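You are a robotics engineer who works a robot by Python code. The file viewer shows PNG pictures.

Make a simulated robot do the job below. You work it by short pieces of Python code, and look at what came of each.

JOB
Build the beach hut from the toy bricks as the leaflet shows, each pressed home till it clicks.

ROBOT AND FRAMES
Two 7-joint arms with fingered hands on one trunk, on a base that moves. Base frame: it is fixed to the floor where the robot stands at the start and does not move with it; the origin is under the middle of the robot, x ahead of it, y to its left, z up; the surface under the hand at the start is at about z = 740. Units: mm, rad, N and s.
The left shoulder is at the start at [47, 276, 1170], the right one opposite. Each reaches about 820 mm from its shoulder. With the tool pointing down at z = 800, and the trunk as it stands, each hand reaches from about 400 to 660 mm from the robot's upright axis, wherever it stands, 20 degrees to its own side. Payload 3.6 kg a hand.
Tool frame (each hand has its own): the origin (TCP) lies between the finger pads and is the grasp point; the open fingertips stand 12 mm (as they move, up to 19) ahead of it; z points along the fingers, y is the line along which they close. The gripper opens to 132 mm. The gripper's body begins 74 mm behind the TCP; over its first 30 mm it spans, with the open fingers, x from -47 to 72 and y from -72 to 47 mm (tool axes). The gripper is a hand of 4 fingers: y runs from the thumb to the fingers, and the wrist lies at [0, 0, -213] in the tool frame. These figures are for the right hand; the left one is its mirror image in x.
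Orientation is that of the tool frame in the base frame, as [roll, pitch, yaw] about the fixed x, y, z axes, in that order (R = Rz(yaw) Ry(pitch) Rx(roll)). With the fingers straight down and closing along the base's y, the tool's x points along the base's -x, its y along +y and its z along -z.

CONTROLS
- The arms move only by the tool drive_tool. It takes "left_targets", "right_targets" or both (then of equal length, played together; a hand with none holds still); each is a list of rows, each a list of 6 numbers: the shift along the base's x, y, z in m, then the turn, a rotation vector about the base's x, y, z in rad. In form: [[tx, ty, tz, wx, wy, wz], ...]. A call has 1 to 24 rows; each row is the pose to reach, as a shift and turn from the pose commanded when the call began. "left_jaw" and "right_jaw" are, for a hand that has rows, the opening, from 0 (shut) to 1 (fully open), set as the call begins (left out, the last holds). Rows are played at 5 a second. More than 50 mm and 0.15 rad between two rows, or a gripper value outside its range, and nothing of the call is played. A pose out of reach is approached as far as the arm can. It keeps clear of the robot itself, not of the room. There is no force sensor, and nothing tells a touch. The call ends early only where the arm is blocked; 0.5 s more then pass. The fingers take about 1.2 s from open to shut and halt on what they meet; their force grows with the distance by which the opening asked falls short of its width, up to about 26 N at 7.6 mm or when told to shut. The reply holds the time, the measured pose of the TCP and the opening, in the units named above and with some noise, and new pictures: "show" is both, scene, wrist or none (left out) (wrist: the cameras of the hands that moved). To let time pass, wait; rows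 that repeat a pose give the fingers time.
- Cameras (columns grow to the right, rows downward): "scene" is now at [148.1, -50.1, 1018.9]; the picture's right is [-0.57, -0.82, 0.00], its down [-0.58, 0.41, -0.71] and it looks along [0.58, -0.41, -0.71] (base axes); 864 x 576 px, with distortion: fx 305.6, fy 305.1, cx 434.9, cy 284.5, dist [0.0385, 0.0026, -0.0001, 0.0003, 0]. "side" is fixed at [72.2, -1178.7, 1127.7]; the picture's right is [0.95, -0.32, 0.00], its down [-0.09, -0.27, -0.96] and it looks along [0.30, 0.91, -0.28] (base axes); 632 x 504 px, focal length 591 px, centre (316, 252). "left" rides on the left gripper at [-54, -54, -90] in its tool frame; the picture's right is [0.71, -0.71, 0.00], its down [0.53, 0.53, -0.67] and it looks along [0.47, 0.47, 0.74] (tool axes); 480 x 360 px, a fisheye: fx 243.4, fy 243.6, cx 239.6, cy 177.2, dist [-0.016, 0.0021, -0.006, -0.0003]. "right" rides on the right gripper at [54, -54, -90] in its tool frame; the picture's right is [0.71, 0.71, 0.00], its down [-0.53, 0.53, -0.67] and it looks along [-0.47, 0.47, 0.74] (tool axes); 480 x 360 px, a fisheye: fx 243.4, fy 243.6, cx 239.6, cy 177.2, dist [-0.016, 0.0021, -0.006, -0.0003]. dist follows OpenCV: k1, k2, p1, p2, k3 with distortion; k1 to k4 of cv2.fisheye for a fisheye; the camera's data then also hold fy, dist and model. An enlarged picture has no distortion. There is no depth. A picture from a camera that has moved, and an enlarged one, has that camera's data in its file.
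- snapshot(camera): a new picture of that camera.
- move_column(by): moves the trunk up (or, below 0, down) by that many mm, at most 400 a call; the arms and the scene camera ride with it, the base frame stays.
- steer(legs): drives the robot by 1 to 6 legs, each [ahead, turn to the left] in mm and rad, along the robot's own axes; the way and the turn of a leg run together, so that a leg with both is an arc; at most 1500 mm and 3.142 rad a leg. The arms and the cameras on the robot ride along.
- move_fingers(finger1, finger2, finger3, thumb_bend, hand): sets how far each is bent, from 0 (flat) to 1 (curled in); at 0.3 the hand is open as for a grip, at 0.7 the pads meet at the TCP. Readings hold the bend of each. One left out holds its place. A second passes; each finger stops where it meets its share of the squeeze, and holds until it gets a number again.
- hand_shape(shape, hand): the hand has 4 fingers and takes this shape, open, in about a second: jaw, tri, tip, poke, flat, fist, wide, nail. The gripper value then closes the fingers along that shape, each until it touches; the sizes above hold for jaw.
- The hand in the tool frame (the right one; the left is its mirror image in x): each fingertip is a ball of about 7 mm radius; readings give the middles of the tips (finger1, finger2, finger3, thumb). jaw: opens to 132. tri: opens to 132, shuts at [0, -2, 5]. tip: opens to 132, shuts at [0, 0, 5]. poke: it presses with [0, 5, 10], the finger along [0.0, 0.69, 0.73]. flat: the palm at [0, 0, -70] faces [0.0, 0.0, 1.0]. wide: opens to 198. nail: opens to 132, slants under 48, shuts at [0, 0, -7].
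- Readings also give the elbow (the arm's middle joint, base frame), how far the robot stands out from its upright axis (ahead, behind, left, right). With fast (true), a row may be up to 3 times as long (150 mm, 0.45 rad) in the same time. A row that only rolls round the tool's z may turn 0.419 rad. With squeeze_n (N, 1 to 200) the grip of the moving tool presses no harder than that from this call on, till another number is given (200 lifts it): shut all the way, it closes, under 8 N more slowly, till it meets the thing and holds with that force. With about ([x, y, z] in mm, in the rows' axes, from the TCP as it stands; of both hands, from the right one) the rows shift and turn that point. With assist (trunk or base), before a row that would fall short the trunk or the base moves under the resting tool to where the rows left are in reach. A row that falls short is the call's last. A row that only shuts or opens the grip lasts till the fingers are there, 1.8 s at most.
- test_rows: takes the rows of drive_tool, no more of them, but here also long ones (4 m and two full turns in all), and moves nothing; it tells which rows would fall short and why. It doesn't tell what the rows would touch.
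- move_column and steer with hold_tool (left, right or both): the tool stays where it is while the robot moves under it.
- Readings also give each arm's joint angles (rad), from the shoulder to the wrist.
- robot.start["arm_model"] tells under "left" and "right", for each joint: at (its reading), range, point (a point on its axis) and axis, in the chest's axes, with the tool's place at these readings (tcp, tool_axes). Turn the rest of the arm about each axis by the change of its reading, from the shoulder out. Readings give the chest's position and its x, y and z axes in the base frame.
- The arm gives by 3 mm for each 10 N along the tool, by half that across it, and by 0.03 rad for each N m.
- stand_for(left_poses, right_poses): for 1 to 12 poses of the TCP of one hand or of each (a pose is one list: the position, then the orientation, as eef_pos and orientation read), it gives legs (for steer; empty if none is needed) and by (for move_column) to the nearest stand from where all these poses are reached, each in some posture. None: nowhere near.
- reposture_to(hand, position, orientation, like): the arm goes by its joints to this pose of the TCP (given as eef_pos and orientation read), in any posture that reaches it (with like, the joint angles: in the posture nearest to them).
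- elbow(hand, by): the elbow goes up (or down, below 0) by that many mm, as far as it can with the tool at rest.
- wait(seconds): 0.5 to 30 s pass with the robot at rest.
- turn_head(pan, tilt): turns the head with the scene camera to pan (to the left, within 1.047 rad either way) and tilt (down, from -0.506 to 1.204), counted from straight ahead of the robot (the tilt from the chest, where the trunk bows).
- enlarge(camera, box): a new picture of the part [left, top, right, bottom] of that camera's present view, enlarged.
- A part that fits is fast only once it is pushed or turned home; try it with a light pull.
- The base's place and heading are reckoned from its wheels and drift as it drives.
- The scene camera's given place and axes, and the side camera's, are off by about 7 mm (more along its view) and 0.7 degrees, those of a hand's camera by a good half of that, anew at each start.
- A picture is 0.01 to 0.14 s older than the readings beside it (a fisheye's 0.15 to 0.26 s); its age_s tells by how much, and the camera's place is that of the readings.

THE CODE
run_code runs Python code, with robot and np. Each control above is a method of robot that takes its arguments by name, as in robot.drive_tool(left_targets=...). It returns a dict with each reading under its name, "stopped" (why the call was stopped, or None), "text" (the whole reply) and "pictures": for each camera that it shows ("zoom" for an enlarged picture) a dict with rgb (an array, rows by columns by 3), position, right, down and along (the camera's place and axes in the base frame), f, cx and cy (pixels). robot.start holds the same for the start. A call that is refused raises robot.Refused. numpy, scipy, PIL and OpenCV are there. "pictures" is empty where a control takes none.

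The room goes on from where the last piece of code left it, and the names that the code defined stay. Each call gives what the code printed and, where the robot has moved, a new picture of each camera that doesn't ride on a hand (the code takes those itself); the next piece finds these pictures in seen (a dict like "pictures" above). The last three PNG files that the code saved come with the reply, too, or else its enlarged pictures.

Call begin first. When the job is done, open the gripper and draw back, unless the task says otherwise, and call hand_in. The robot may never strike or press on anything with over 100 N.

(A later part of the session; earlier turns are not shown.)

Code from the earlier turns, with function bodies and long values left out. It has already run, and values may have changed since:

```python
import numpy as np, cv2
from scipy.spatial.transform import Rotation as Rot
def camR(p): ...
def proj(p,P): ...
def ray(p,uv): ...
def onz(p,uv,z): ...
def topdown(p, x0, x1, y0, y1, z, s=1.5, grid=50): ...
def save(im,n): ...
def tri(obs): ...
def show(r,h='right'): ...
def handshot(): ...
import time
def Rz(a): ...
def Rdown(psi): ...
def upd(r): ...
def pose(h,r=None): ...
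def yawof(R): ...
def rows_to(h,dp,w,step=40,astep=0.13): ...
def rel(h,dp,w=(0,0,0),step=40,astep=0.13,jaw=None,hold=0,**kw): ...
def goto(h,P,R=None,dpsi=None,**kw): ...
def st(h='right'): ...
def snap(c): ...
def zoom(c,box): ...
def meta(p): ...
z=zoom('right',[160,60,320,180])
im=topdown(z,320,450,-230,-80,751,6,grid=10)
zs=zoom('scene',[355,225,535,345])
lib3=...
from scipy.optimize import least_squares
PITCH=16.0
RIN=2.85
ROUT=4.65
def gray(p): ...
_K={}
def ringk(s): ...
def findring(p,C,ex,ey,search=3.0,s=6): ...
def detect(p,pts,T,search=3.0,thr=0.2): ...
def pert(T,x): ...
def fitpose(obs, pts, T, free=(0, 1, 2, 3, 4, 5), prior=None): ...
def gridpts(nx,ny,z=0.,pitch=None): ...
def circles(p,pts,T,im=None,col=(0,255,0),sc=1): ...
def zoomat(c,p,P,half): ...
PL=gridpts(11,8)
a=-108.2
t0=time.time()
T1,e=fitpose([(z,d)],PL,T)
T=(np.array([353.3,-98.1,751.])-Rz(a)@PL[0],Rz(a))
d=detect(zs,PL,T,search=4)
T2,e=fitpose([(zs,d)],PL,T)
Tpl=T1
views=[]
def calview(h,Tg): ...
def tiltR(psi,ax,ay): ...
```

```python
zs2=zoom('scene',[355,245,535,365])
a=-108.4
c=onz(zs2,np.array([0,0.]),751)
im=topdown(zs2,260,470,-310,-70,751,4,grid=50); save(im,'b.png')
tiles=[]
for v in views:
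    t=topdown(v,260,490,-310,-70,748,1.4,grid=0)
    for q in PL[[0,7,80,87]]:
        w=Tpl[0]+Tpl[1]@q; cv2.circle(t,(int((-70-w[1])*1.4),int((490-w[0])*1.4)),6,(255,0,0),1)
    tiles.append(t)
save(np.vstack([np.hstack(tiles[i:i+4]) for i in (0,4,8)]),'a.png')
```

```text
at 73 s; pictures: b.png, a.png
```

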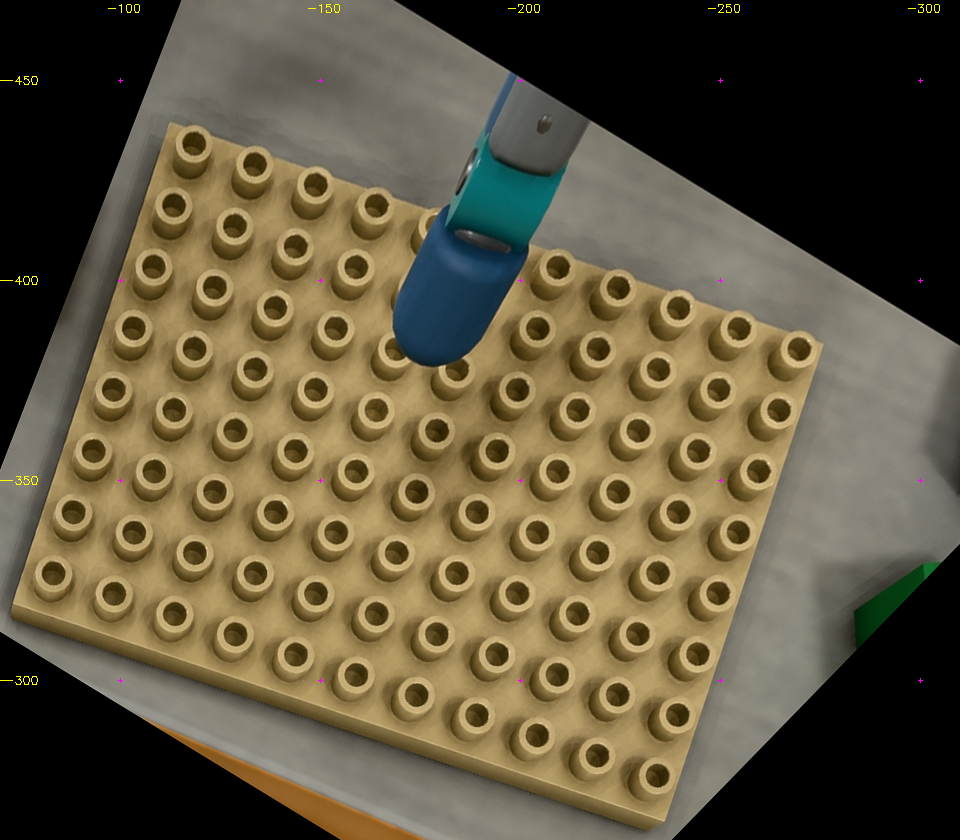

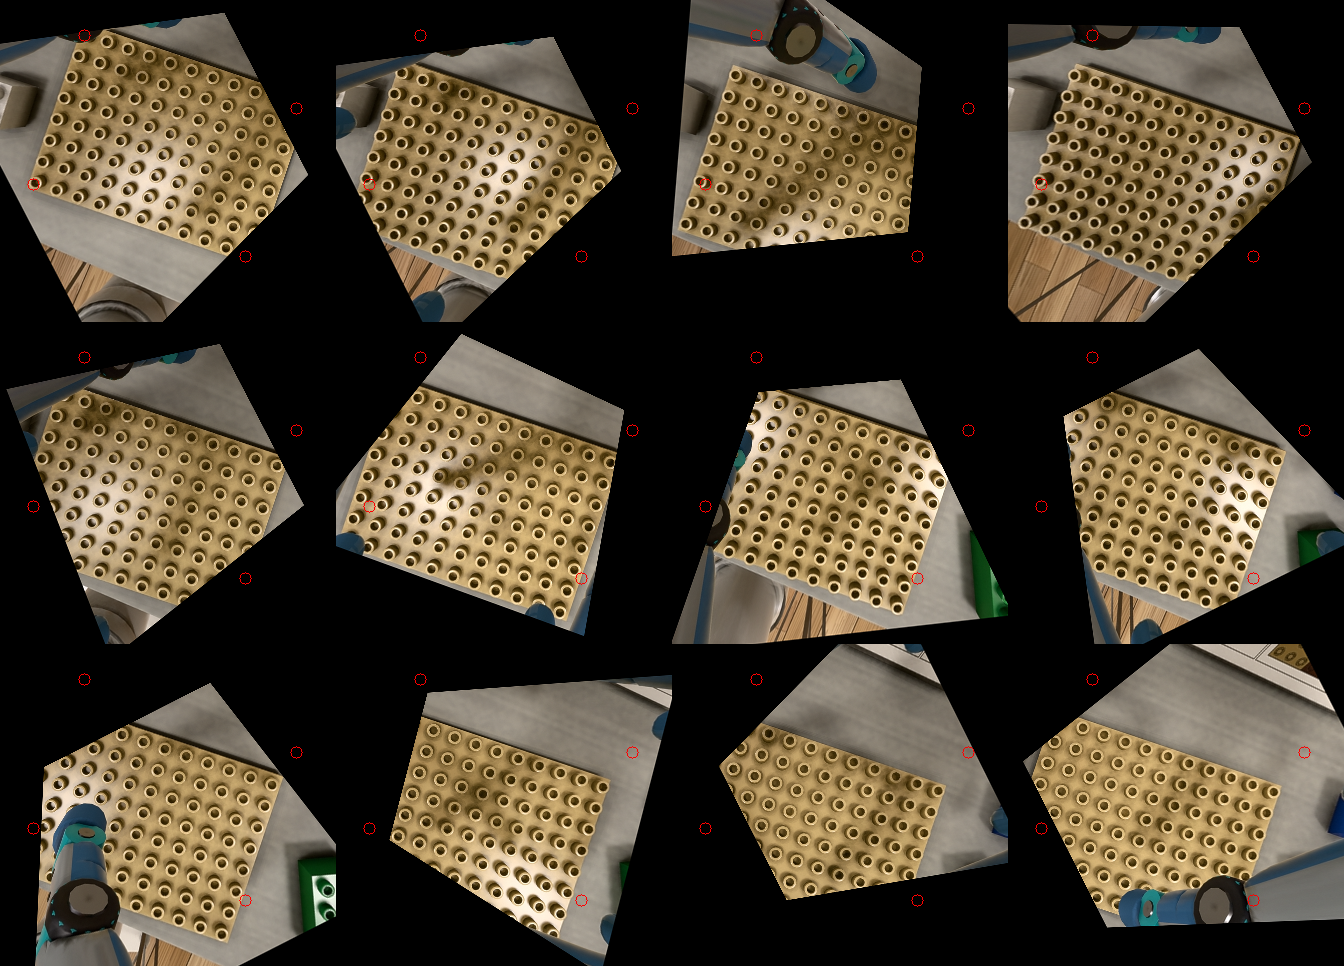

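```python
def locate(p,pts,T,search=6,free=(0,1,2,3,4,5),thr=0.35,prior=None,verbose=False):
    d=detect(p,pts,T,search=search,thr=thr)
    if len(d)<2: return None
    offs=np.array([x[3] for x in d]); 
    cnt=[(np.linalg.norm(offs-o,axis=1)<2.0).sum() for o in offs]; o=offs[int(np.argmax(cnt))]
    d=[x for x in d if np.linalg.norm(x[3]-o)<3.0]
    T=(T[0]+T[1][:,:2]@o,T[1])
    T,e=fitpose([(p,d)],pts,T,free=free,prior=prior)
    d=detect(p,pts,T,search=1.5,thr=thr)
    if len(d)<2: return None
    T,e=fitpose([(p,d)],pts,T,free=free,prior=prior)
    return T,[x for x,ee in zip(d,e) if ee<0.4],e
Tg=(np.array([381.6-26.5,-191.7+15,748.]),Rz(-108.5))
fits=[]
for v in views[1:]:
    T,d,e=locate(v,PL,Tg,search=7.5)
    fits.append((v,T,d)); print(len(d),T[0].round(2),Rot.from_matrix(T[1]).as_euler('xyz',degrees=True).round(2),np.median(e).round(3))
```

```text
72 [ 359.93 -173.87  747.63] [-6.0000e-02 -2.9000e-01 -1.0846e+02] 0.023
61 [ 358.17 -173.34  748.33] [-1.2000e-01 -9.0000e-02 -1.0844e+02] 0.024
77 [ 358.1  -173.13  747.08] [-1.0000e-01 -2.8000e-01 -1.0851e+02] 0.022
67 [ 359.9  -173.68  748.87] [ 9.0000e-02  5.0000e-02 -1.0846e+02] 0.036
80 [ 362.58 -171.56  749.33] [-0.000e+00 -3.000e-02 -1.086e+02] 0.025
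70 [ 362.69 -172.96  747.02] [ 2.5000e-01 -9.0000e-02 -1.0847e+02] 0.026
64 [ 358.58 -183.44  747.86] [ 1.7000e-01 -1.0000e-02 -1.0853e+02] 0.033
61 [ 357.2  -184.91  749.25] [ 1.0000e-01 -0.0000e+00 -1.0848e+02] 0.03
57 [ 355.24 -182.34  747.56] [ 0.0000e+00  1.0000e-02 -1.0847e+02] 0.025
49 [ 352.92 -181.72  747.72] [ 2.0000e-02  1.2000e-01 -1.0856e+02] 0.03
58 [ 351.97 -181.3   747.86] [-6.0000e-02  1.3000e-01 -1.0855e+02] 0.024
at 73 s; pictures: none, as the robot has not moved
```

```python
np.set_printoptions(suppress=True,linewidth=170)
def bestshift(p,pts,T,nx,ny,thr=0.35):
    big=gridpts(nx+4,ny+4); d=detect(p,big,T,search=1.2,thr=thr)
    ij=np.array([divmod(x[0],ny+4) for x in d])
    best=max(((((ij[:,0]>=2+a)&(ij[:,0]<2+a+nx)&(ij[:,1]>=2+b)&(ij[:,1]<2+b+ny)).sum()-0.1*(abs(a)+abs(b)),a,b) for a in range(-2,3) for b in range(-2,3)))
    return (T[0]+T[1]@np.array([best[1]*16,best[2]*16,0]),T[1]),best
f2=[]
for v,T,d in fits:
    T,b=bestshift(v,PL,T,11,8)
    T,d,e=locate(v,PL,T,search=2)
    f2.append((v,T,d)); print(b,len(d),T[0].round(2))
```

```text
(np.float64(72.0), 0, 0) 72 [ 359.93 -173.87  747.63]
(np.float64(61.0), 0, 0) 61 [ 358.17 -173.34  748.33]
(np.float64(77.0), 0, 0) 77 [ 358.1  -173.13  747.08]
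(np.float64(67.0), 0, 0) 67 [ 359.9  -173.68  748.87]
(np.float64(80.0), 0, 0) 80 [ 362.58 -171.56  749.32]
(np.float64(70.0), 0, 0) 70 [ 362.69 -172.96  747.02]
(np.float64(64.0), 0, 0) 64 [ 358.58 -183.44  747.86]
(np.float64(61.0), 0, 0) 61 [ 357.2  -184.91  749.26]
(np.float64(57.0), 0, 0) 57 [ 355.24 -182.34  747.56]
(np.float64(49.0), 0, 0) 49 [ 352.92 -181.72  747.72]
(np.float64(58.9), -1, 0) 59 [ 357.06 -166.12  747.91]
at 73 s; pictures: none, as the robot has not moved
```

```python
for i in (6,7,8,9):
    v,T,d=f2[i]; T=(T[0]+T[1]@np.array([-16,0,0]),T[1]); T,d,e=locate(v,PL,T,search=2); f2[i]=(v,T,d); print(len(d),T[0].round(2))
def corr(p,x):
    q=dict(p); R=camR(p).T; U,_,Vt=np.linalg.svd(R); R=U@Vt
    q['position']=np.array(p['position'])+R@x[:3]; R2=R@Rot.from_rotvec(x[3:6]).as_matrix()
    q['right'],q['down'],q['along']=R2.T; return q
def calib(f2,T0,scale=True):
    def res(x):
        o=[]
        for v,T,d in f2:
            R=camR(v).T; U,_,Vt=np.linalg.svd(R); R=U@Vt
            tc=R.T@(T[0]-v['position'])*(1+x[12]*scale); Rc=R.T@T[1]
            q=corr(v,x[:6]); R2=camR(q).T
            Tw=pert(T0,x[6:12])
            o+=list(q['position']+R2@tc-Tw[0])+list(200*Rot.from_matrix(R2@Rc@Tw[1].T).as_rotvec())
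        return np.array(o+[x[12]*1e-3])
    s=least_squares(res,np.zeros(13),x_scale=[1,1,1,.01,.01,.01]*2+[.01])
    return s.x,res(s.x)[:-1].reshape(-1,6),pert(T0,s.x[6:12])
for sc_ in (True,False):
    x,e,Tw=calib(f2,f2[0][1],sc_); print(x[:3].round(2),np.degrees(x[3:6]).round(2),x[12],Tw[0].round(2),Rot.from_matrix(Tw[1]).as_euler('xyz',degrees=True).round(2)); print(e.round(2))
for v,T,d in f2:
    p,R=v['tool']; print((R.T@(v['position']-p)).round(2),(R.T@v['along']).round(4),(R.T@v['right']).round(4))
```

```text
64 [ 363.66 -168.27  747.86]
61 [ 362.27 -169.73  749.25]
57 [ 360.31 -167.16  747.56]
49 [ 358.01 -166.55  747.75]
[-1.22  3.67  0.04] [-0.1   0.27 -0.44] 0.008660529345560572 [ 358.5  -170.19  749.31] [  -0.02   -0.02 -108.  ]
[[ 0.12 -0.11 -0.31 -0.39  0.29  0.17]
 [ 0.95  0.23  0.22  0.21  0.04  0.24]
 [-1.81  0.35 -0.12 -0.32 -0.03 -0.11]
 [ 0.07  0.34 -0.12  0.59 -0.12  0.14]
 [ 0.47  0.78  0.64  0.01  0.13 -0.28]
 [ 0.56 -2.11 -0.37  0.06 -0.44  0.06]
 [ 1.14  0.96 -0.06 -0.04 -0.16 -0.07]
 [-0.48  0.    1.08  0.05  0.03  0.08]
 [-0.26 -0.35 -0.41 -0.18  0.31  0.13]
 [ 0.04 -0.02 -0.3  -0.06 -0.16 -0.18]
 [-0.81 -0.06 -0.27  0.08  0.12 -0.16]]
[-1.3   3.34  1.3 ] [-0.1   0.27 -0.44] 0.0 [ 358.69 -170.32  749.48] [  -0.02   -0.02 -108.  ]
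[[ 0.23 -0.15 -0.41 -0.39  0.29  0.17]
 [ 0.85  0.48  0.22  0.21  0.04  0.24]
 [-1.71  0.15 -0.1  -0.32 -0.03 -0.11]
 [ 0.16  0.32 -0.11  0.59 -0.12  0.14]
 [ 0.59  0.81  0.67  0.01  0.13 -0.28]
 [ 0.43 -2.07 -0.38  0.06 -0.44  0.06]
 [ 1.16  1.01 -0.16 -0.04 -0.16 -0.07]
 [-0.62 -0.29  1.24  0.05  0.03  0.08]
 [-0.32 -0.33 -0.49 -0.18  0.31  0.13]
 [-0.04 -0.08 -0.4  -0.06 -0.16 -0.18]
 [-0.74  0.15 -0.1   0.08  0.11 -0.16]]
[ 54.45 -54.48 -89.54] [-0.4713  0.4746  0.7434] [ 0.7077  0.7065 -0.0027]
[ 52.85 -55.04 -90.97] [-0.4734  0.4729  0.7431] [0.7074 0.7068 0.0008]
[ 54.07 -52.36 -90.92] [-0.4744  0.4715  0.7435] [0.7059 0.7082 0.0015]
[ 53.96 -54.08 -90.98] [-0.4741  0.4725  0.7429] [0.7084 0.7058 0.0033]
[ 55.84 -54.2  -88.89] [-0.4749  0.4728  0.7423] [0.7058 0.7083 0.0003]
[ 56.24 -53.43 -89.67] [-0.4721  0.4705  0.7455] [0.7062 0.708  0.0004]
[ 55.48 -54.62 -90.01] [-0.4733  0.4716  0.7439] [0.7059 0.7082 0.0002]
[ 53.08 -53.35 -91.19] [-0.4714  0.4747  0.7433] [ 0.7078  0.7063 -0.0023]
[ 53.17 -53.36 -89.09] [-0.4711  0.4728  0.7447] [ 0.708   0.7063 -0.0006]
[ 52.89 -53.91 -89.98] [-0.4734  0.4734  0.7428] [ 0.7069  0.7072 -0.0003]
[ 54.67 -54.17 -89.55] [-0.4725  0.4735  0.7433] [ 0.7071  0.707  -0.001 ]
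at 73 s; pictures: none, as the robot has not moved
```

```python
def orth(R):
    U,_,Vt=np.linalg.svd(R); return U@Vt
def incam(v,T):
    R=orth(camR(v).T); return R.T@(T[0]-v['position']),R.T@T[1]
TW=(Tw[0].copy(),Rz(-108.0))
XR=x[:6].copy()
def truecam(v,T,TW):
    tc,Rc=incam(v,T); R=TW[1]@Rc.T; return TW[0]-R@tc,R
r=goto('right',[360,-170,800],Rdown(162))
cmd=np.zeros(3); log=[]
def meas():
    p=corr(snap('right'),XR); z=corr(zoomat('right',p,TW[0],80),XR)
    T,d,e=locate(z,PL,TW,search=4)
    return z,truecam(z,T,TW)
for dp in [(0,0,0),(0,0,0),(.5,0,0),(.5,0,0),(1,0,0),(-.5,0,0),(-.5,0,0),(-1,0,0),(0,.5,0),(0,1,0),(0,-1.5,0),(0,0,-20),(0,0,20),(20,0,0),(-20,0,0),(0,20,0),(0,-20,0),(0,0,-1),(0,0,-1),(0,0,2)]:
    r=rel('right',dp,step=10); cmd+=dp
    r=upd(robot.wait(seconds=0.5))
    z,(c,R)=meas(); log.append((cmd.copy(),c,z['position'],pose('right')[0],R))
    print(dp,'true',(c-log[0][1]-cmd).round(2),'given',(z['position']-log[0][1]-cmd).round(2),'tool',(pose('right')[0]-log[0][3]-cmd).round(2),'rot',np.degrees(Rot.from_matrix(R@log[0][4].T).as_rotvec()).round(2))
```

```text
(0, 0, 0) true [0. 0. 0.] given [ 0.41  0.8  -0.6 ] tool [0. 0. 0.] rot [0. 0. 0.]
(0, 0, 0) true [-0.    0.1   0.07] given [ 0.41  0.8  -0.6 ] tool [0.  0.  0.1] rot [-0.   -0.01  0.03]
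(0.5, 0, 0) true [-0.52  0.09  0.05] given [-0.09  0.8  -0.6 ] tool [-0.5  0.   0.1] rot [ 0.   -0.01  0.03]
(0.5, 0, 0) true [-1.02  0.1   0.06] given [-0.59  0.8  -0.6 ] tool [-1.   0.   0.1] rot [-0.   -0.01  0.03]
(1, 0, 0) true [-0.61 -0.02  0.47] given [ 0.51  0.29 -0.2 ] tool [ 0.  -2.4 -0.9] rot [-0.    0.01  0.03]
(-0.5, 0, 0) true [-1.09 -0.25  0.59] given [-2.69  0.59  0.8 ] tool [-1.7 -1.8  1.1] rot [-0.   -0.    0.04]
(-0.5, 0, 0) true [-1.24 -0.72  1.91] given [-0.59 -0.11  2.3 ] tool [-1.2 -2.2  1.3] rot [-0.   -0.02  0.03]
(-1, 0, 0) true [-0.28 -0.65  1.85] given [ 0.41 -0.01  2.2 ] tool [-0.2 -2.1  1.3] rot [-0.   -0.    0.03]
(0, 0.5, 0) true [-0.62 -0.36  2.15] given [-1.19 -0.41  2.2 ] tool [-1.  -1.8  1.4] rot [ 0.   -0.    0.04]
(0, 1, 0) true [-1.05 -0.11  1.02] given [-1.19  0.1   1.1 ] tool [-0.8 -0.7  1.4] rot [-0.01  0.02  0.01]
(0, -1.5, 0) true [-0.89  0.35  0.64] given [-1.19  0.99  0.5 ] tool [-0.6 -0.8  1.1] rot [-0.01 -0.    0.02]
(0, 0, -20) true [-0.98  0.79  1.14] given [-0.19  1.69  0.7 ] tool [-0.6  0.4  1.7] rot [ 0.   -0.    0.05]
(0, 0, 20) true [-1.12 -0.3   1.04] given [-0.19 -0.41  1.29] tool [-1.2 -2.3  0.5] rot [-0.01 -0.02  0.01]
(20, 0, 0) true [-1.76  0.67  1.85] given [-1.39 -0.81  1.5 ] tool [-3.  -0.4  2.1] rot [-0.01  0.06  0.05]
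(-20, 0, 0) true [-1.3  -0.38  2.84] given [-1.29  0.69  2.3 ] tool [-0.8 -2.1  2.5] rot [-0.01 -0.    0.01]
(0, 20, 0) true [-1.44 -0.36  1.31] given [-1.59 -0.4   2.1 ] tool [-1.6 -2.   1.4] rot [-0.06  0.03  0.03]
(0, -20, 0) true [-0.22 -0.68  2.17] given [-0.49 -0.01  1.99] tool [0.2 0.1 2. ] rot [ 0.01 -0.01  0.03]
(0, 0, -1) true [-0.42  0.02  1.3 ] given [-0.09  0.6   0.9 ] tool [ 0.  -1.6  2.1] rot [0.01 0.01 0.03]
(0, 0, -1) true [-1.    0.37  1.15] given [-1.29  1.29  1.3 ] tool [-0.4 -0.3  1.2] rot [-0.   -0.    0.02]
(0, 0, 2) true [-0.29 -0.06  1.17] given [-0.59  1.29  0.4 ] tool [ 0.6 -1.1  1.3] rot [-0.   -0.02  0.03]
at 97 s; pictures: scene, side, 205_zoom.png, 209_zoom.png, 213_zoom.png
```

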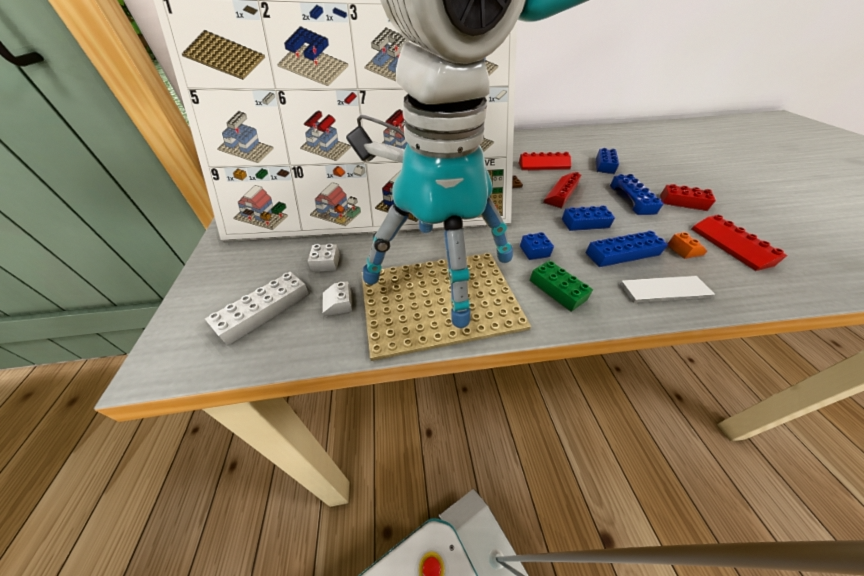

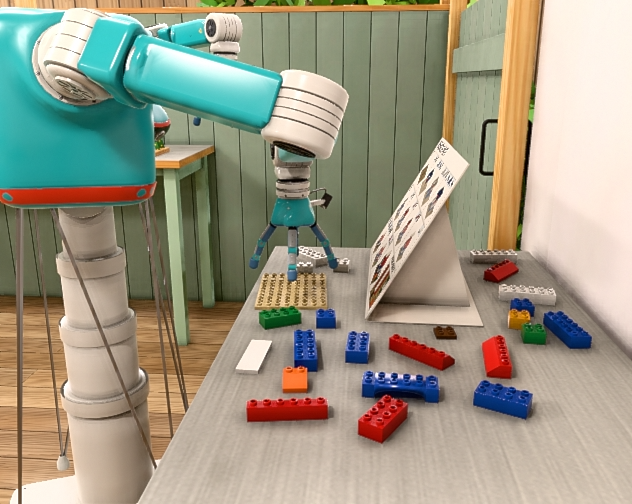

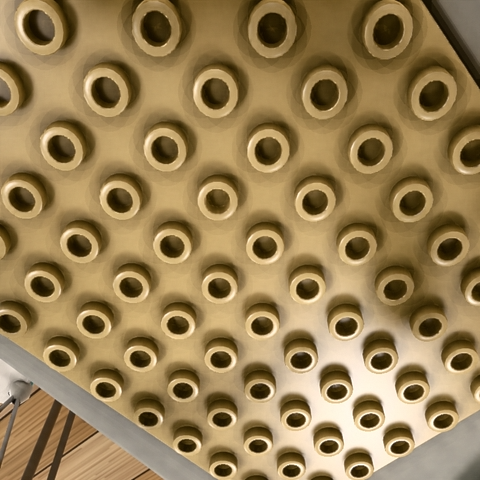

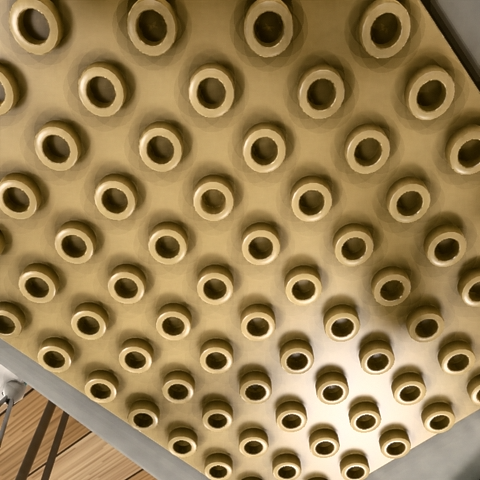

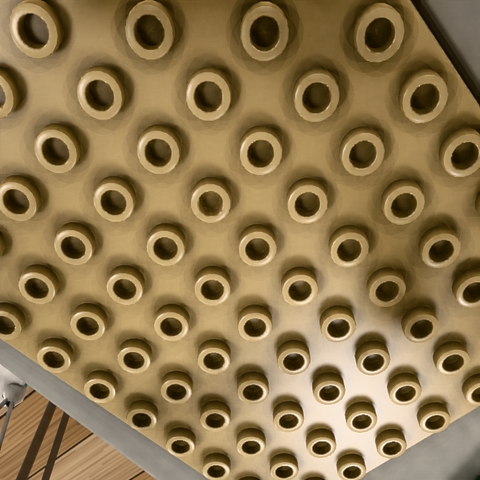

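```python
lib4 = r'''
C={}
def resetC(h): p,R=pose(h); C[h]=[p,R,1]
def rel(h,dp,w=(0,0,0),step=40,astep=0.13,jaw=None,hold=0,free=True,**kw):
    dp=np.array(dp,float); w=np.array(w,float)
    n=rows_to(h,dp,w,step,astep); done=0; r=None
    while done<n:
        m=min(24-hold,n-done)
        rows=[list(dp*(i+1)/n/1000)+list(w*(i+1)/n) for i in range(m)]
        done+=m
        if done==n: rows+=[rows[-1]]*hold
        a={h+'_targets':rows}; a.update(kw)
        if jaw is not None: a[h+'_jaw']=jaw; jaw=None
        r=upd(robot.drive_tool(**a))
        if r['stopped']: resetC(h); return r
    c=C[h]; c[0]=c[0]+dp; c[1]=Rot.from_rotvec(w).as_matrix()@c[1]
    p,R=pose(h); e=p-c[0]
    if free:
        if np.linalg.norm(e)>5: print('note: off the commanded place by',e.round(1))
        elif np.linalg.norm(dp)>3:
            c[2]=min(c[2]+1,10); g=1/c[2]; c[0]=c[0]+g*e
            c[1]=Rot.from_rotvec(g*Rot.from_matrix(R@c[1].T).as_rotvec()).as_matrix()@c[1]
    return r
def goto(h,P,R=None,dpsi=None,**kw):
    p0,R0=C[h][:2]
    if R is None: w=np.zeros(3)
    else: w=Rot.from_matrix(R@R0.T).as_rotvec()
    if dpsi is not None: w=np.array([0,0,np.radians(dpsi)])
    return rel(h,np.array(P,float)-p0,w,**kw)
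def scoremap(p,c,ex,ey,half,s=4):
    n=int(half*s); a=np.arange(-n,n+1)/s
    uv=proj(p,c+a[None,:,None]*ex+a[:,None,None]*ey).astype(np.float32)
    g=cv2.remap(gray(p),uv[...,0],uv[...,1],cv2.INTER_CUBIC,borderMode=cv2.BORDER_REPLICATE)
    g=cv2.GaussianBlur(g,(0,0),0.2*s)
    gx=cv2.Sobel(g,cv2.CV_32F,1,0)/8*s; gy=cv2.Sobel(g,cv2.CV_32F,0,1)/8*s
    mg=np.hypot(gx,gy)+0.25; kx,ky=ringk(s)
    return cv2.filter2D(gx/mg,-1,kx)+cv2.filter2D(gy/mg,-1,ky)
def findbrick(p,pts,T,rad=15,dang=90,s=4,dil=0.75):
    t,R=T; L=np.linalg.norm(pts[:,:2],axis=1).max(); half=L+rad+7
    sc=scoremap(p,t+R[:,2]*pts[0,2],R[:,0],R[:,1],half,s); n=sc.shape[0]//2; k=int(rad*s)
    m=2*int(dil*s)+1
    sc=np.maximum(cv2.dilate(sc,cv2.getStructuringElement(cv2.MORPH_ELLIPSE,(m,m)))+0.3*sc,0)/1.3
    best=(-1,)
    for a in np.arange(-dang,dang+.1,1.0):
        q=np.round((pts@Rz(a).T)[:,:2]*s).astype(int)
        acc=sum(sc[n+y-k:n+y+k+1,n+x-k:n+x+k+1] for x,y in q)/len(q)
        i,j=np.unravel_index(acc.argmax(),acc.shape)
        if acc[i,j]>best[0]: best=(acc[i,j],a,(j-k)/s,(i-k)/s)
    return (t+R[:,0]*best[2]+R[:,1]*best[3],R@Rz(best[1])),best[0]
def ang(T): return np.degrees(np.arctan2(T[1][1,0],T[1][0,0]))
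def eul(T): return Rot.from_matrix(T[1]).as_euler('xyz',degrees=True).round(2)
def studs(kind):
    # brick frame: x along its length, origin in the middle at the height of the stud tops; slopes fall towards -y
    if kind=='s6': return gridpts(6,1)+[0,8,0]
    if kind=='s2': return gridpts(2,1)+[0,8,0]
    return gridpts(int(kind[1]),2)
'''
open('lib4.py','w').write(lib4); exec(lib4)
resetC('right'); resetC('left')
r=goto('right',[360,-170,960],Rdown(162))
s0=snap('scene'); z=zoom('scene',[355,245,535,365])
T,d,e=locate(z,PL,(np.array([355,-176.7,751]),Rz(-108.4)),search=4); print(len(d),T[0],eul(T))
c,R=truecam(z,T,TW); R0=orth(camR(z).T)
XS=np.concatenate([R0.T@(c-z['position']),Rot.from_matrix(R0.T@R).as_rotvec()]); print(XS[:3],np.degrees(XS[3:]))
s0=corr(s0,XS)
guess={'b2a':('b2',365,-332),'g4':('b4',296,-302),'b6a':('b6',300,-432),'b4a':('b4',375,-447),'arch':('b6',385,-575),'b4b':('b4',485,-630),'red4':('b4',335,-625),'w6a':('b6',455,10),'w2':('b2',495,-72)}
B={}; tiles=[]
for n,(k,x_,y_) in guess.items():
    P=np.array([x_+3,y_+5,762.]); z=corr(zoomat('scene',s0,P,50),XS); pts=studs(k)
    T,scv=findbrick(z,pts,(P,np.eye(3)),rad=22)
    d=detect(z,pts,T,search=2,thr=0.25)
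    T,e=fitpose([(z,d)],pts,T,free=(0,1,2,5))
    B[n]=(k,T); print(n,round(scv,2),len(d),T[0].round(1),round(ang(T),1),e.max().round(2))
    tiles.append(cv2.resize(circles(z,pts,T),(432,288)))
save(np.vstack([np.hstack(tiles[i:i+3]) for i in (0,3,6)]),'a.png')
```

```text
88 [ 355.04278833 -176.83086695  750.57256627] [   0.48    0.55 -108.14]
[-9.89800301 -1.09169445  0.7090834 ] [-0.3355506   0.36529783 -0.55694604]
b2a 0.59 4 [ 367.5 -334.1  762.9] -18.0 0.02
g4 0.65 8 [ 298.2 -305.8  762.4] 5.1 0.04
b6a 0.66 12 [ 301.5 -434.8  762.6] 74.2 0.04
b4a 0.62 8 [ 377.7 -449.9  762.5] 64.8 0.07
arch 0.61 12 [ 385.7 -574.3  762.5] -27.0 0.08
b4b 0.67 8 [ 492.4 -641.1  762.4] -48.8 0.1
red4 0.62 8 [ 335.3 -635.2  762.3] 37.5 0.11
w6a 0.69 12 [448.   11.  762.1] -72.6 0.02
w2 0.71 4 [493.3 -74.1 761.8] -26.4 0.01
at 98 s; pictures: scene, side, a.png
```

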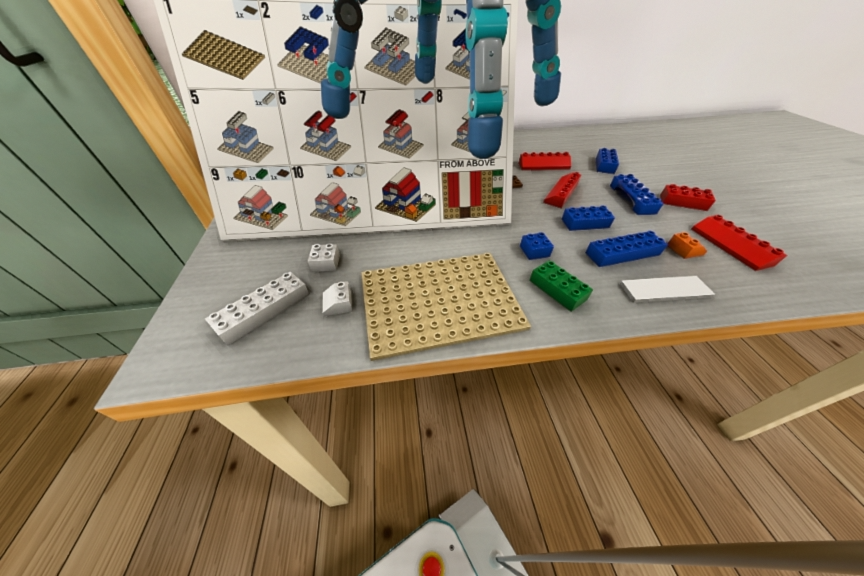

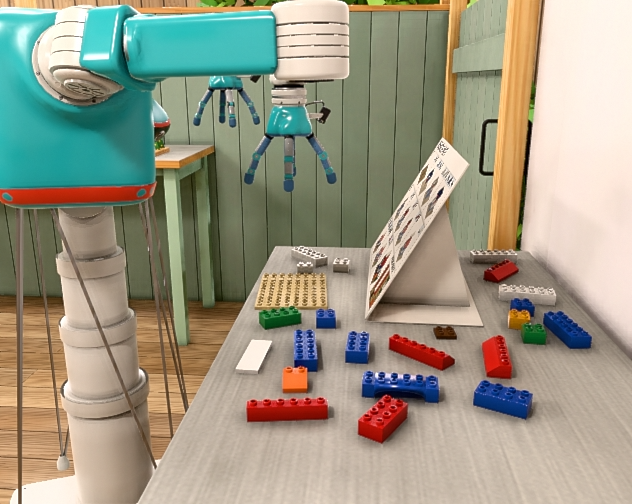

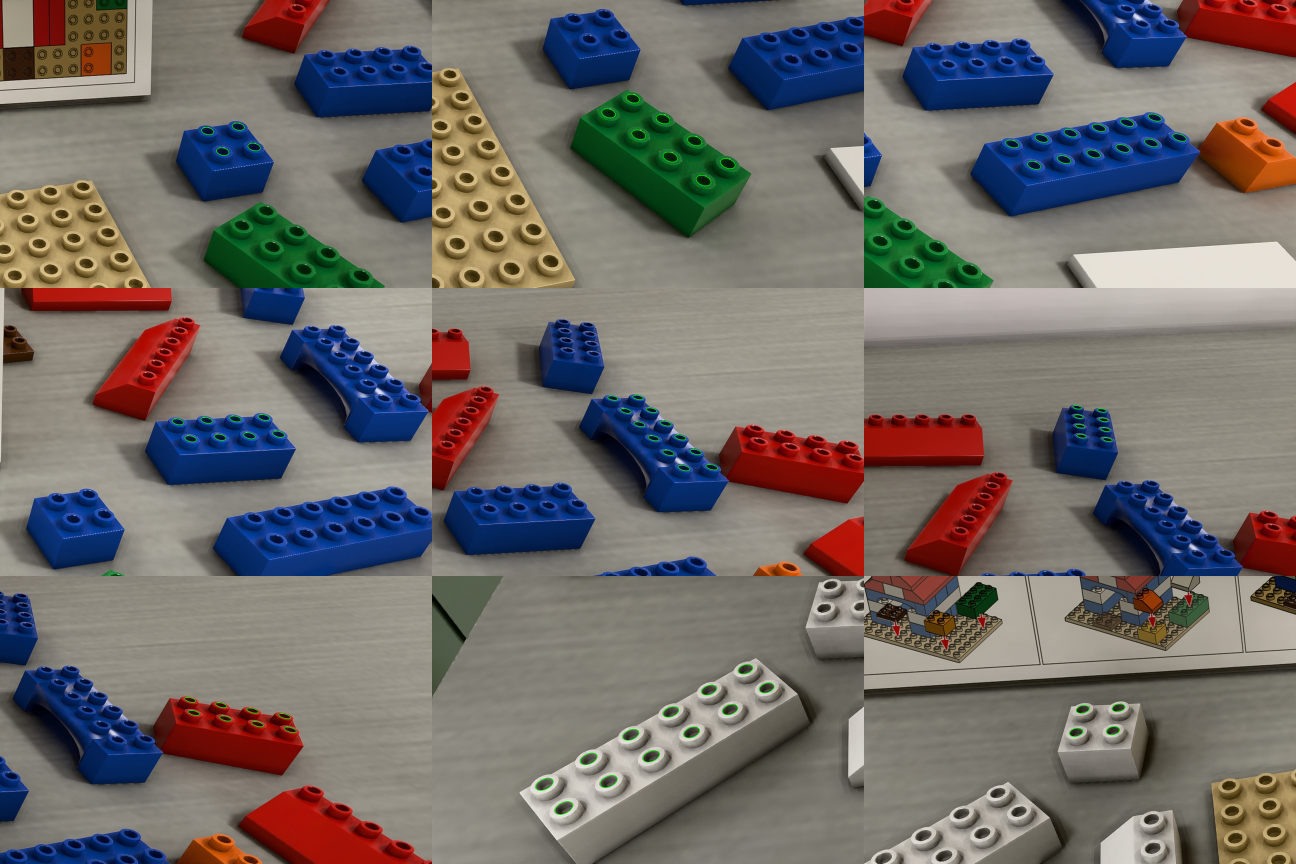

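```python
lib5 = r'''
ZT=738.7; SH=4.5
def body(kind):
    # corners and edges in the brick frame
    L=int(kind[1])*8-0.1; W=15.9; H=6.4 if kind[0] in 'pt' else 19.2; t=-SH; b=t-H
    if kind[0]=='s': prof=[(-W,b),(W,b),(W,t),(0,t),(-W,b+5)]
    else: prof=[(-W,b),(W,b),(W,t),(-W,t)]
    n=len(prof); V=np.array([[sx*L,y,z] for sx in(-1,1) for y,z in prof])
    E=[(i+k*n,(i+1)%n+k*n) for i in range(n) for k in(0,1)]+[(i,i+n) for i in range(n)]
    return V,E
def wire(p,kind,T,im=None,col=(255,255,0),sc=1):
    im=cv2.resize(p['rgb'],None,fx=sc,fy=sc,interpolation=cv2.INTER_CUBIC) if im is None else im
    V,E=body(kind); V=T[0]+V@T[1].T
    for a,b in E:
        uv=proj(p,np.linspace(V[a],V[b],6))
        if np.abs(uv).max()<3000: cv2.polylines(im,[(((uv+.5)*sc-.5)*16).astype(np.int32)],False,col,1,cv2.LINE_AA,4)
    return im
'''
open('lib5.py','w').write(lib5); exec(lib5)
guess={'ra':('s6',457,-488,118,762.4),'rb':('s6',550,-535,-118,762.4),'rc':('s6',237,-570,172,762.4),'or':('s2',260,-512,-23,762.4),'ws':('s2',415,-62,157,762.4),'br':('p2',533,-432,-20,749.6)}
tiles=[]
for n,(k,x_,y_,a_,z_) in guess.items():
    P=np.array([x_,y_,z_]); z=corr(zoomat('scene',s0,P,48),XS); pts=studs(k)
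    T,scv=findbrick(z,pts,(P,Rz(a_)),rad=16,dang=25)
    d=detect(z,pts,T,search=2,thr=0.25)
    if len(d)>=2: T,e=fitpose([(z,d)],pts,T,free=(0,1,5))
    B[n]=(k,T); print(n,round(scv,2),len(d),T[0].round(1),round(ang(T),1),e.max().round(2))
    tiles.append(wire(z,k,T,circles(z,pts,T))[96:480,216:648])
save(np.vstack([np.hstack(tiles[i:i+3]) for i in (0,3)]),'a.png')
z=corr(zoomat('scene',s0,B['g4'][1][0],48),XS); save(wire(z,'b4',B['g4'][1]),'b.png')
```

```text
ra 0.68 6 [ 461.7 -487.3  762.4] 115.8 0.03
rb 0.57 6 [ 553.7 -537.4  762.4] -119.2 0.04
rc 0.54 6 [ 236.3 -574.7  762.4] 165.7 0.03
or 0.62 2 [ 263.1 -516.   762.4] -17.2 0.01
ws 0.7 2 [415.6 -63.8 762.4] 162.5 0.0
br 0.3 2 [ 532.4 -433.   749.6] -19.6 0.04
at 98 s; pictures: a.png, b.png
```

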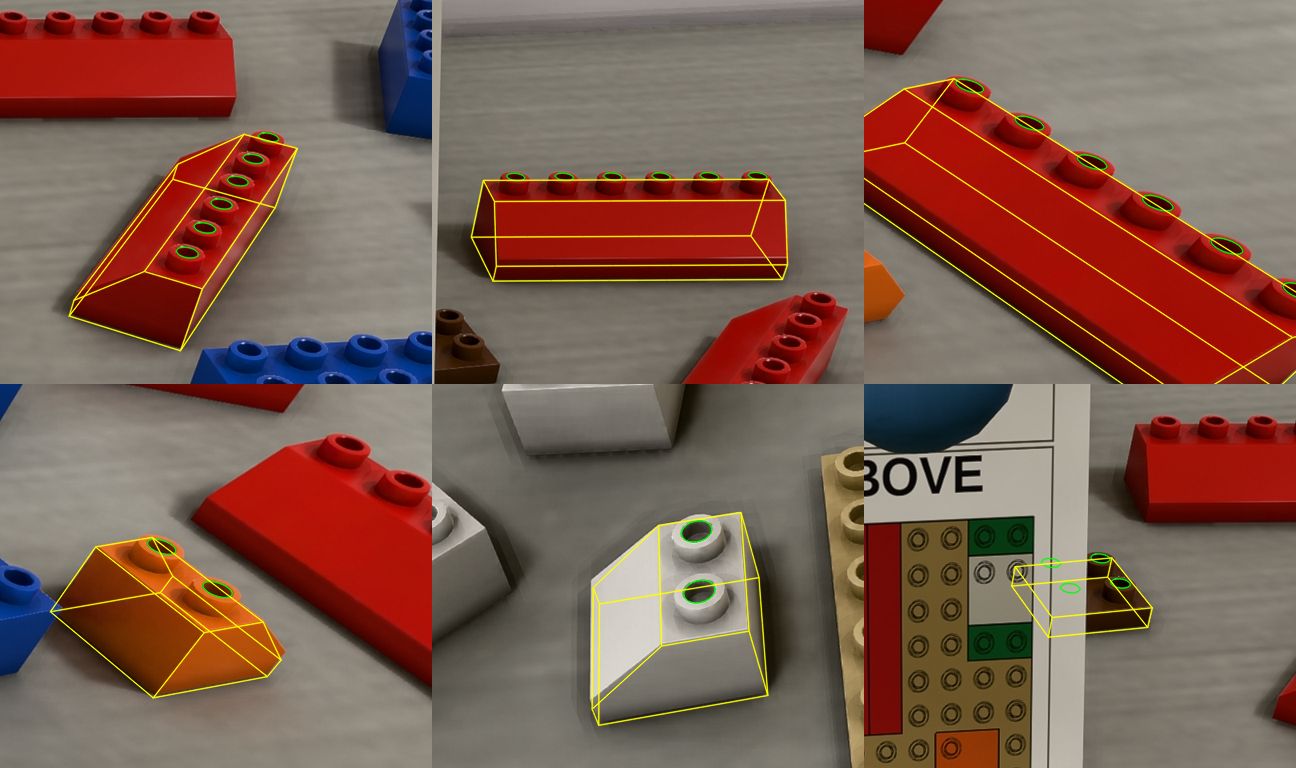

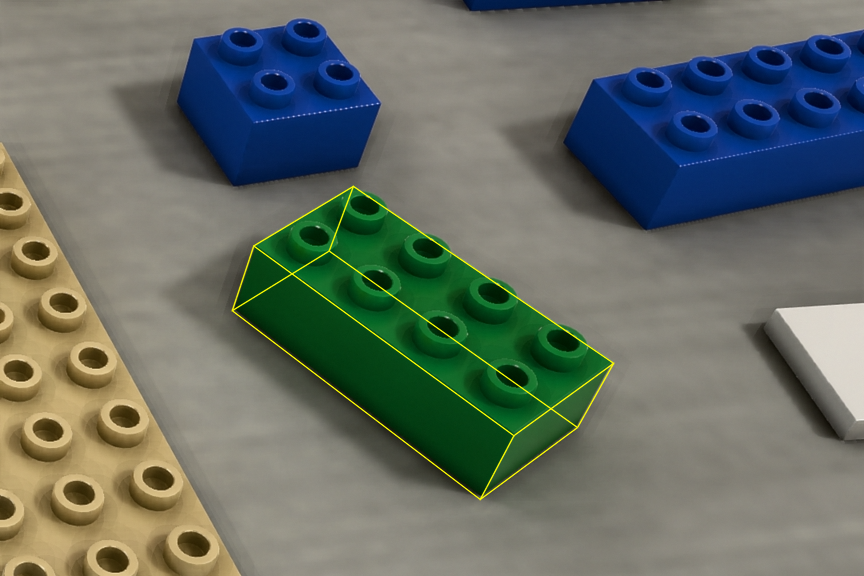

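```python
XC={'right':XR,'scene':XS,'left':np.zeros(6),'side':np.zeros(6)}
def csnap(c): return corr(snap(c),XC[c])
def czoom(c,P,half,p=None):
    p=p or csnap(c); return corr(zoomat(c,p,P,half),XC[c])
def fingers(h,f1=None,f2=None,f3=None,th=None,wait=0.5):
    a={k:v for k,v in dict(finger1=f1,finger2=f2,finger3=f3,thumb_bend=th).items() if v is not None}
    r=upd(robot.move_fingers(hand=h,**a))
    if wait: r=upd(robot.wait(seconds=wait))
    return r
def bendfor(x): return float(np.interp(x,[7,23.5,39.6,56,73,83,94,98.5][::1],[0.7,0.6,0.5,0.4,0.3,0.2,0.07,0.0]))
def lookbrick(c,n,half=70,rad=8,dang=10,free=(0,1,5)):
    k,T=B[n]; pts=studs(k); z=czoom(c,T[0],half)
    T,scv=findbrick(z,pts,T,rad=rad,dang=dang); d=detect(z,pts,T,search=2,thr=0.25)
    T,e=fitpose([(z,d)],pts,T,free=free)
    print(n,'score %.2f'%scv,len(d),T[0].round(2),eul(T),'err %.2f'%e.max()); return T,z
k,T=B['b6a']
r=goto('right',[*T[0][:2],900],Rdown(100))
r=fingers('right',bendfor(62),bendfor(31),bendfor(62),bendfor(31)); show(r)
r=goto('right',[*T[0][:2],800],Rdown(ang(T))); r=upd(robot.wait(seconds=0.5)); st(); show(r)
T,z=lookbrick('right','b6a',half=90)
save(wire(z,k,T,circles(z,studs(k),T,sc=2),sc=2),'a.png')
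```

```text
fingers 55.0 [0.36, 0.55, 0.36, 0.55] [[62.8, -1.1, 5.0], [-0.9, 31.4, 4.8], [-62.8, -0.8, 5.4], [-0.1, -31.3, 4.3]]
right t 104.3 p [ 300.8 -434.1  800.4] psi 74.3 z [-0.002 -0.005 -1.   ] w 55.0 q [0.792, 1.648, -1.34, 2.175, -1.833, 0.998, 1.077] el [118.0, -581.9, 1177.1]
fingers 55.0 [0.36, 0.55, 0.36, 0.55] [[62.8, -1.1, 5.0], [-0.9, 31.4, 4.8], [-62.8, -0.8, 5.4], [-0.1, -31.3, 4.3]]
b6a score 0.54 12 [ 300.17 -433.98  762.58] [ 0.    0.   74.18] err 0.37
at 104 s; pictures: scene, side, a.png
```

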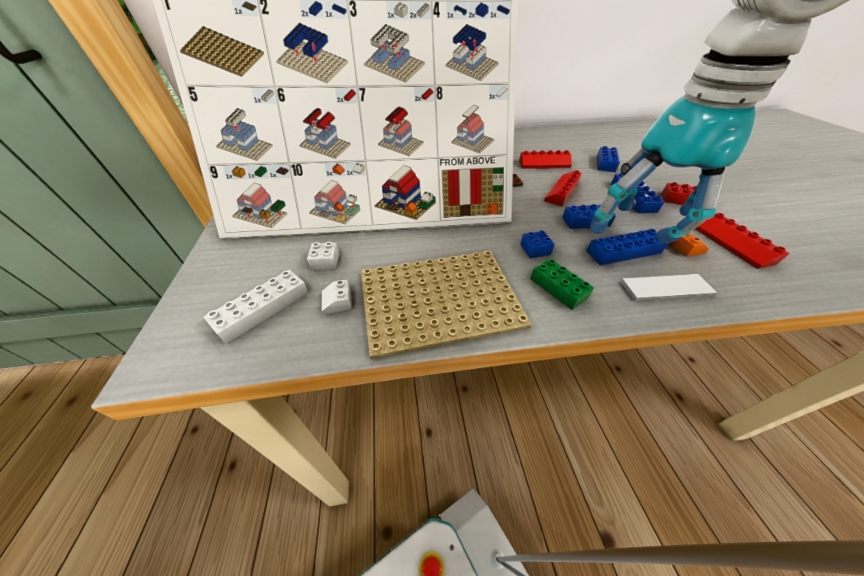

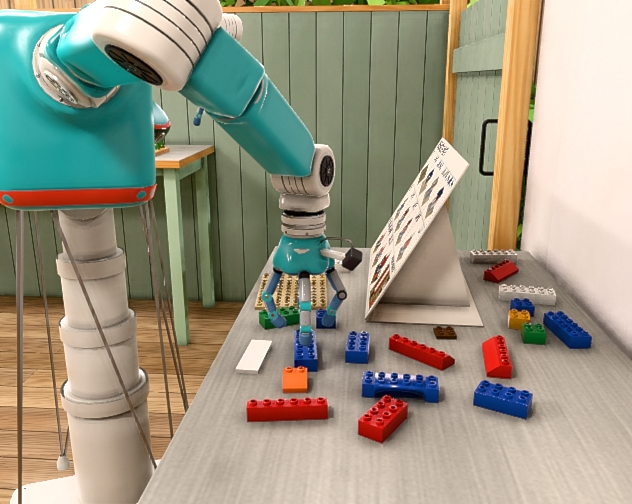

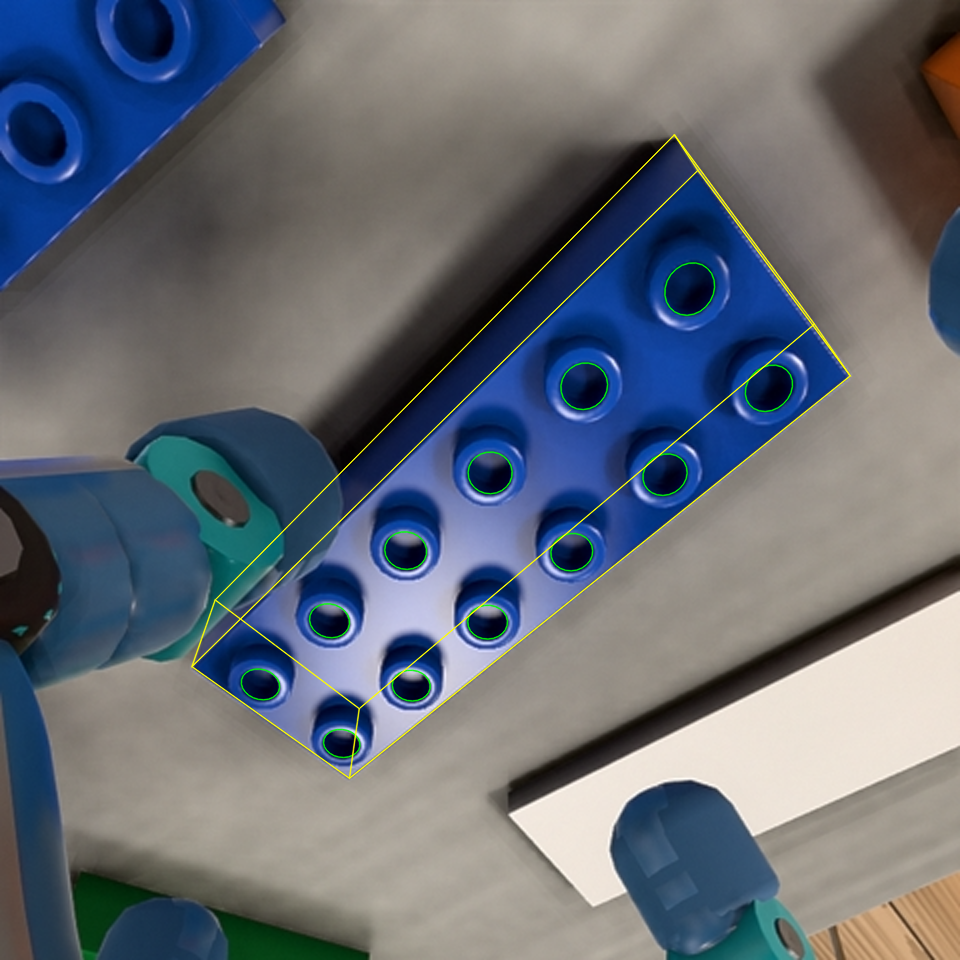

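```python
r=fingers('right',bendfor(59),None,bendfor(59),None); show(r)
P=(T[0]+B['b6a'][1][0])/2
r=goto('right',[P[0],P[1],ZT+18],Rdown(74.2),step=15); st()
z0=czoom('right',T[0],95); save(z0['rgb'],'a.png')
r=fingers('right',0.7,0.7,0.7,0.7); show(r); print(r['text'][:300])
z1=czoom('right',T[0],95)
r=rel('right',[0,0,40],step=15); r=upd(robot.wait(seconds=0.5)); show(r)
z2=czoom('right',T[0]+[0,0,40],95)
save(np.hstack([z0['rgb'],z1['rgb'],z2['rgb']]),'a.png')
zs=czoom('scene',C['right'][0],50); save(zs['rgb'],'b.png')
```

```text
fingers 52.9 [0.38, 0.55, 0.38, 0.55] [[59.5, 0.7, 5.5], [-0.9, 31.4, 4.8], [-60.1, 0.3, 4.9], [-0.1, -31.3, 4.3]]
right t 106.7 p [ 298.6 -436.1  757.8] psi 74.0 z [-0.     0.001 -1.   ] w 52.9 q [0.757, 1.555, -1.414, 2.086, -1.92, 0.922, 1.103] el [126.8, -582.5, 1153.8]
fingers 39.2 [0.41, 0.54, 0.41, 0.68] [[52.7, -0.5, 10.5], [0.2, 30.2, 12.3], [-52.4, -0.1, 10.8], [-0.5, -9.7, 6.0]]
time_s: 108.4
left_eef_pos: [331.2, 302.4, 1029.6]
left_orientation: [-3.139, -0.002, -3.141]
left_width: 132.2
left_shape: jaw
left_bend: [0.3, 0.3, 0.3, 0.3]
left_fingertips: [[-73.3, 0.0, 5.9], [-0.5, 73.0, 4.4], [73.2, -0.3, 4.2], [0.4, -73.0, 5.2]]
left_joint angles: [1.279, 1.48, -0.934, 2.307
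fingers 38.7 [0.41, 0.52, 0.42, 0.7] [[52.7, -0.1, 10.1], [0.2, 31.5, 13.4], [-52.1, 0.4, 9.7], [0.5, -7.7, 6.2]]
at 110 s; pictures: scene, side, a.png, b.png
```

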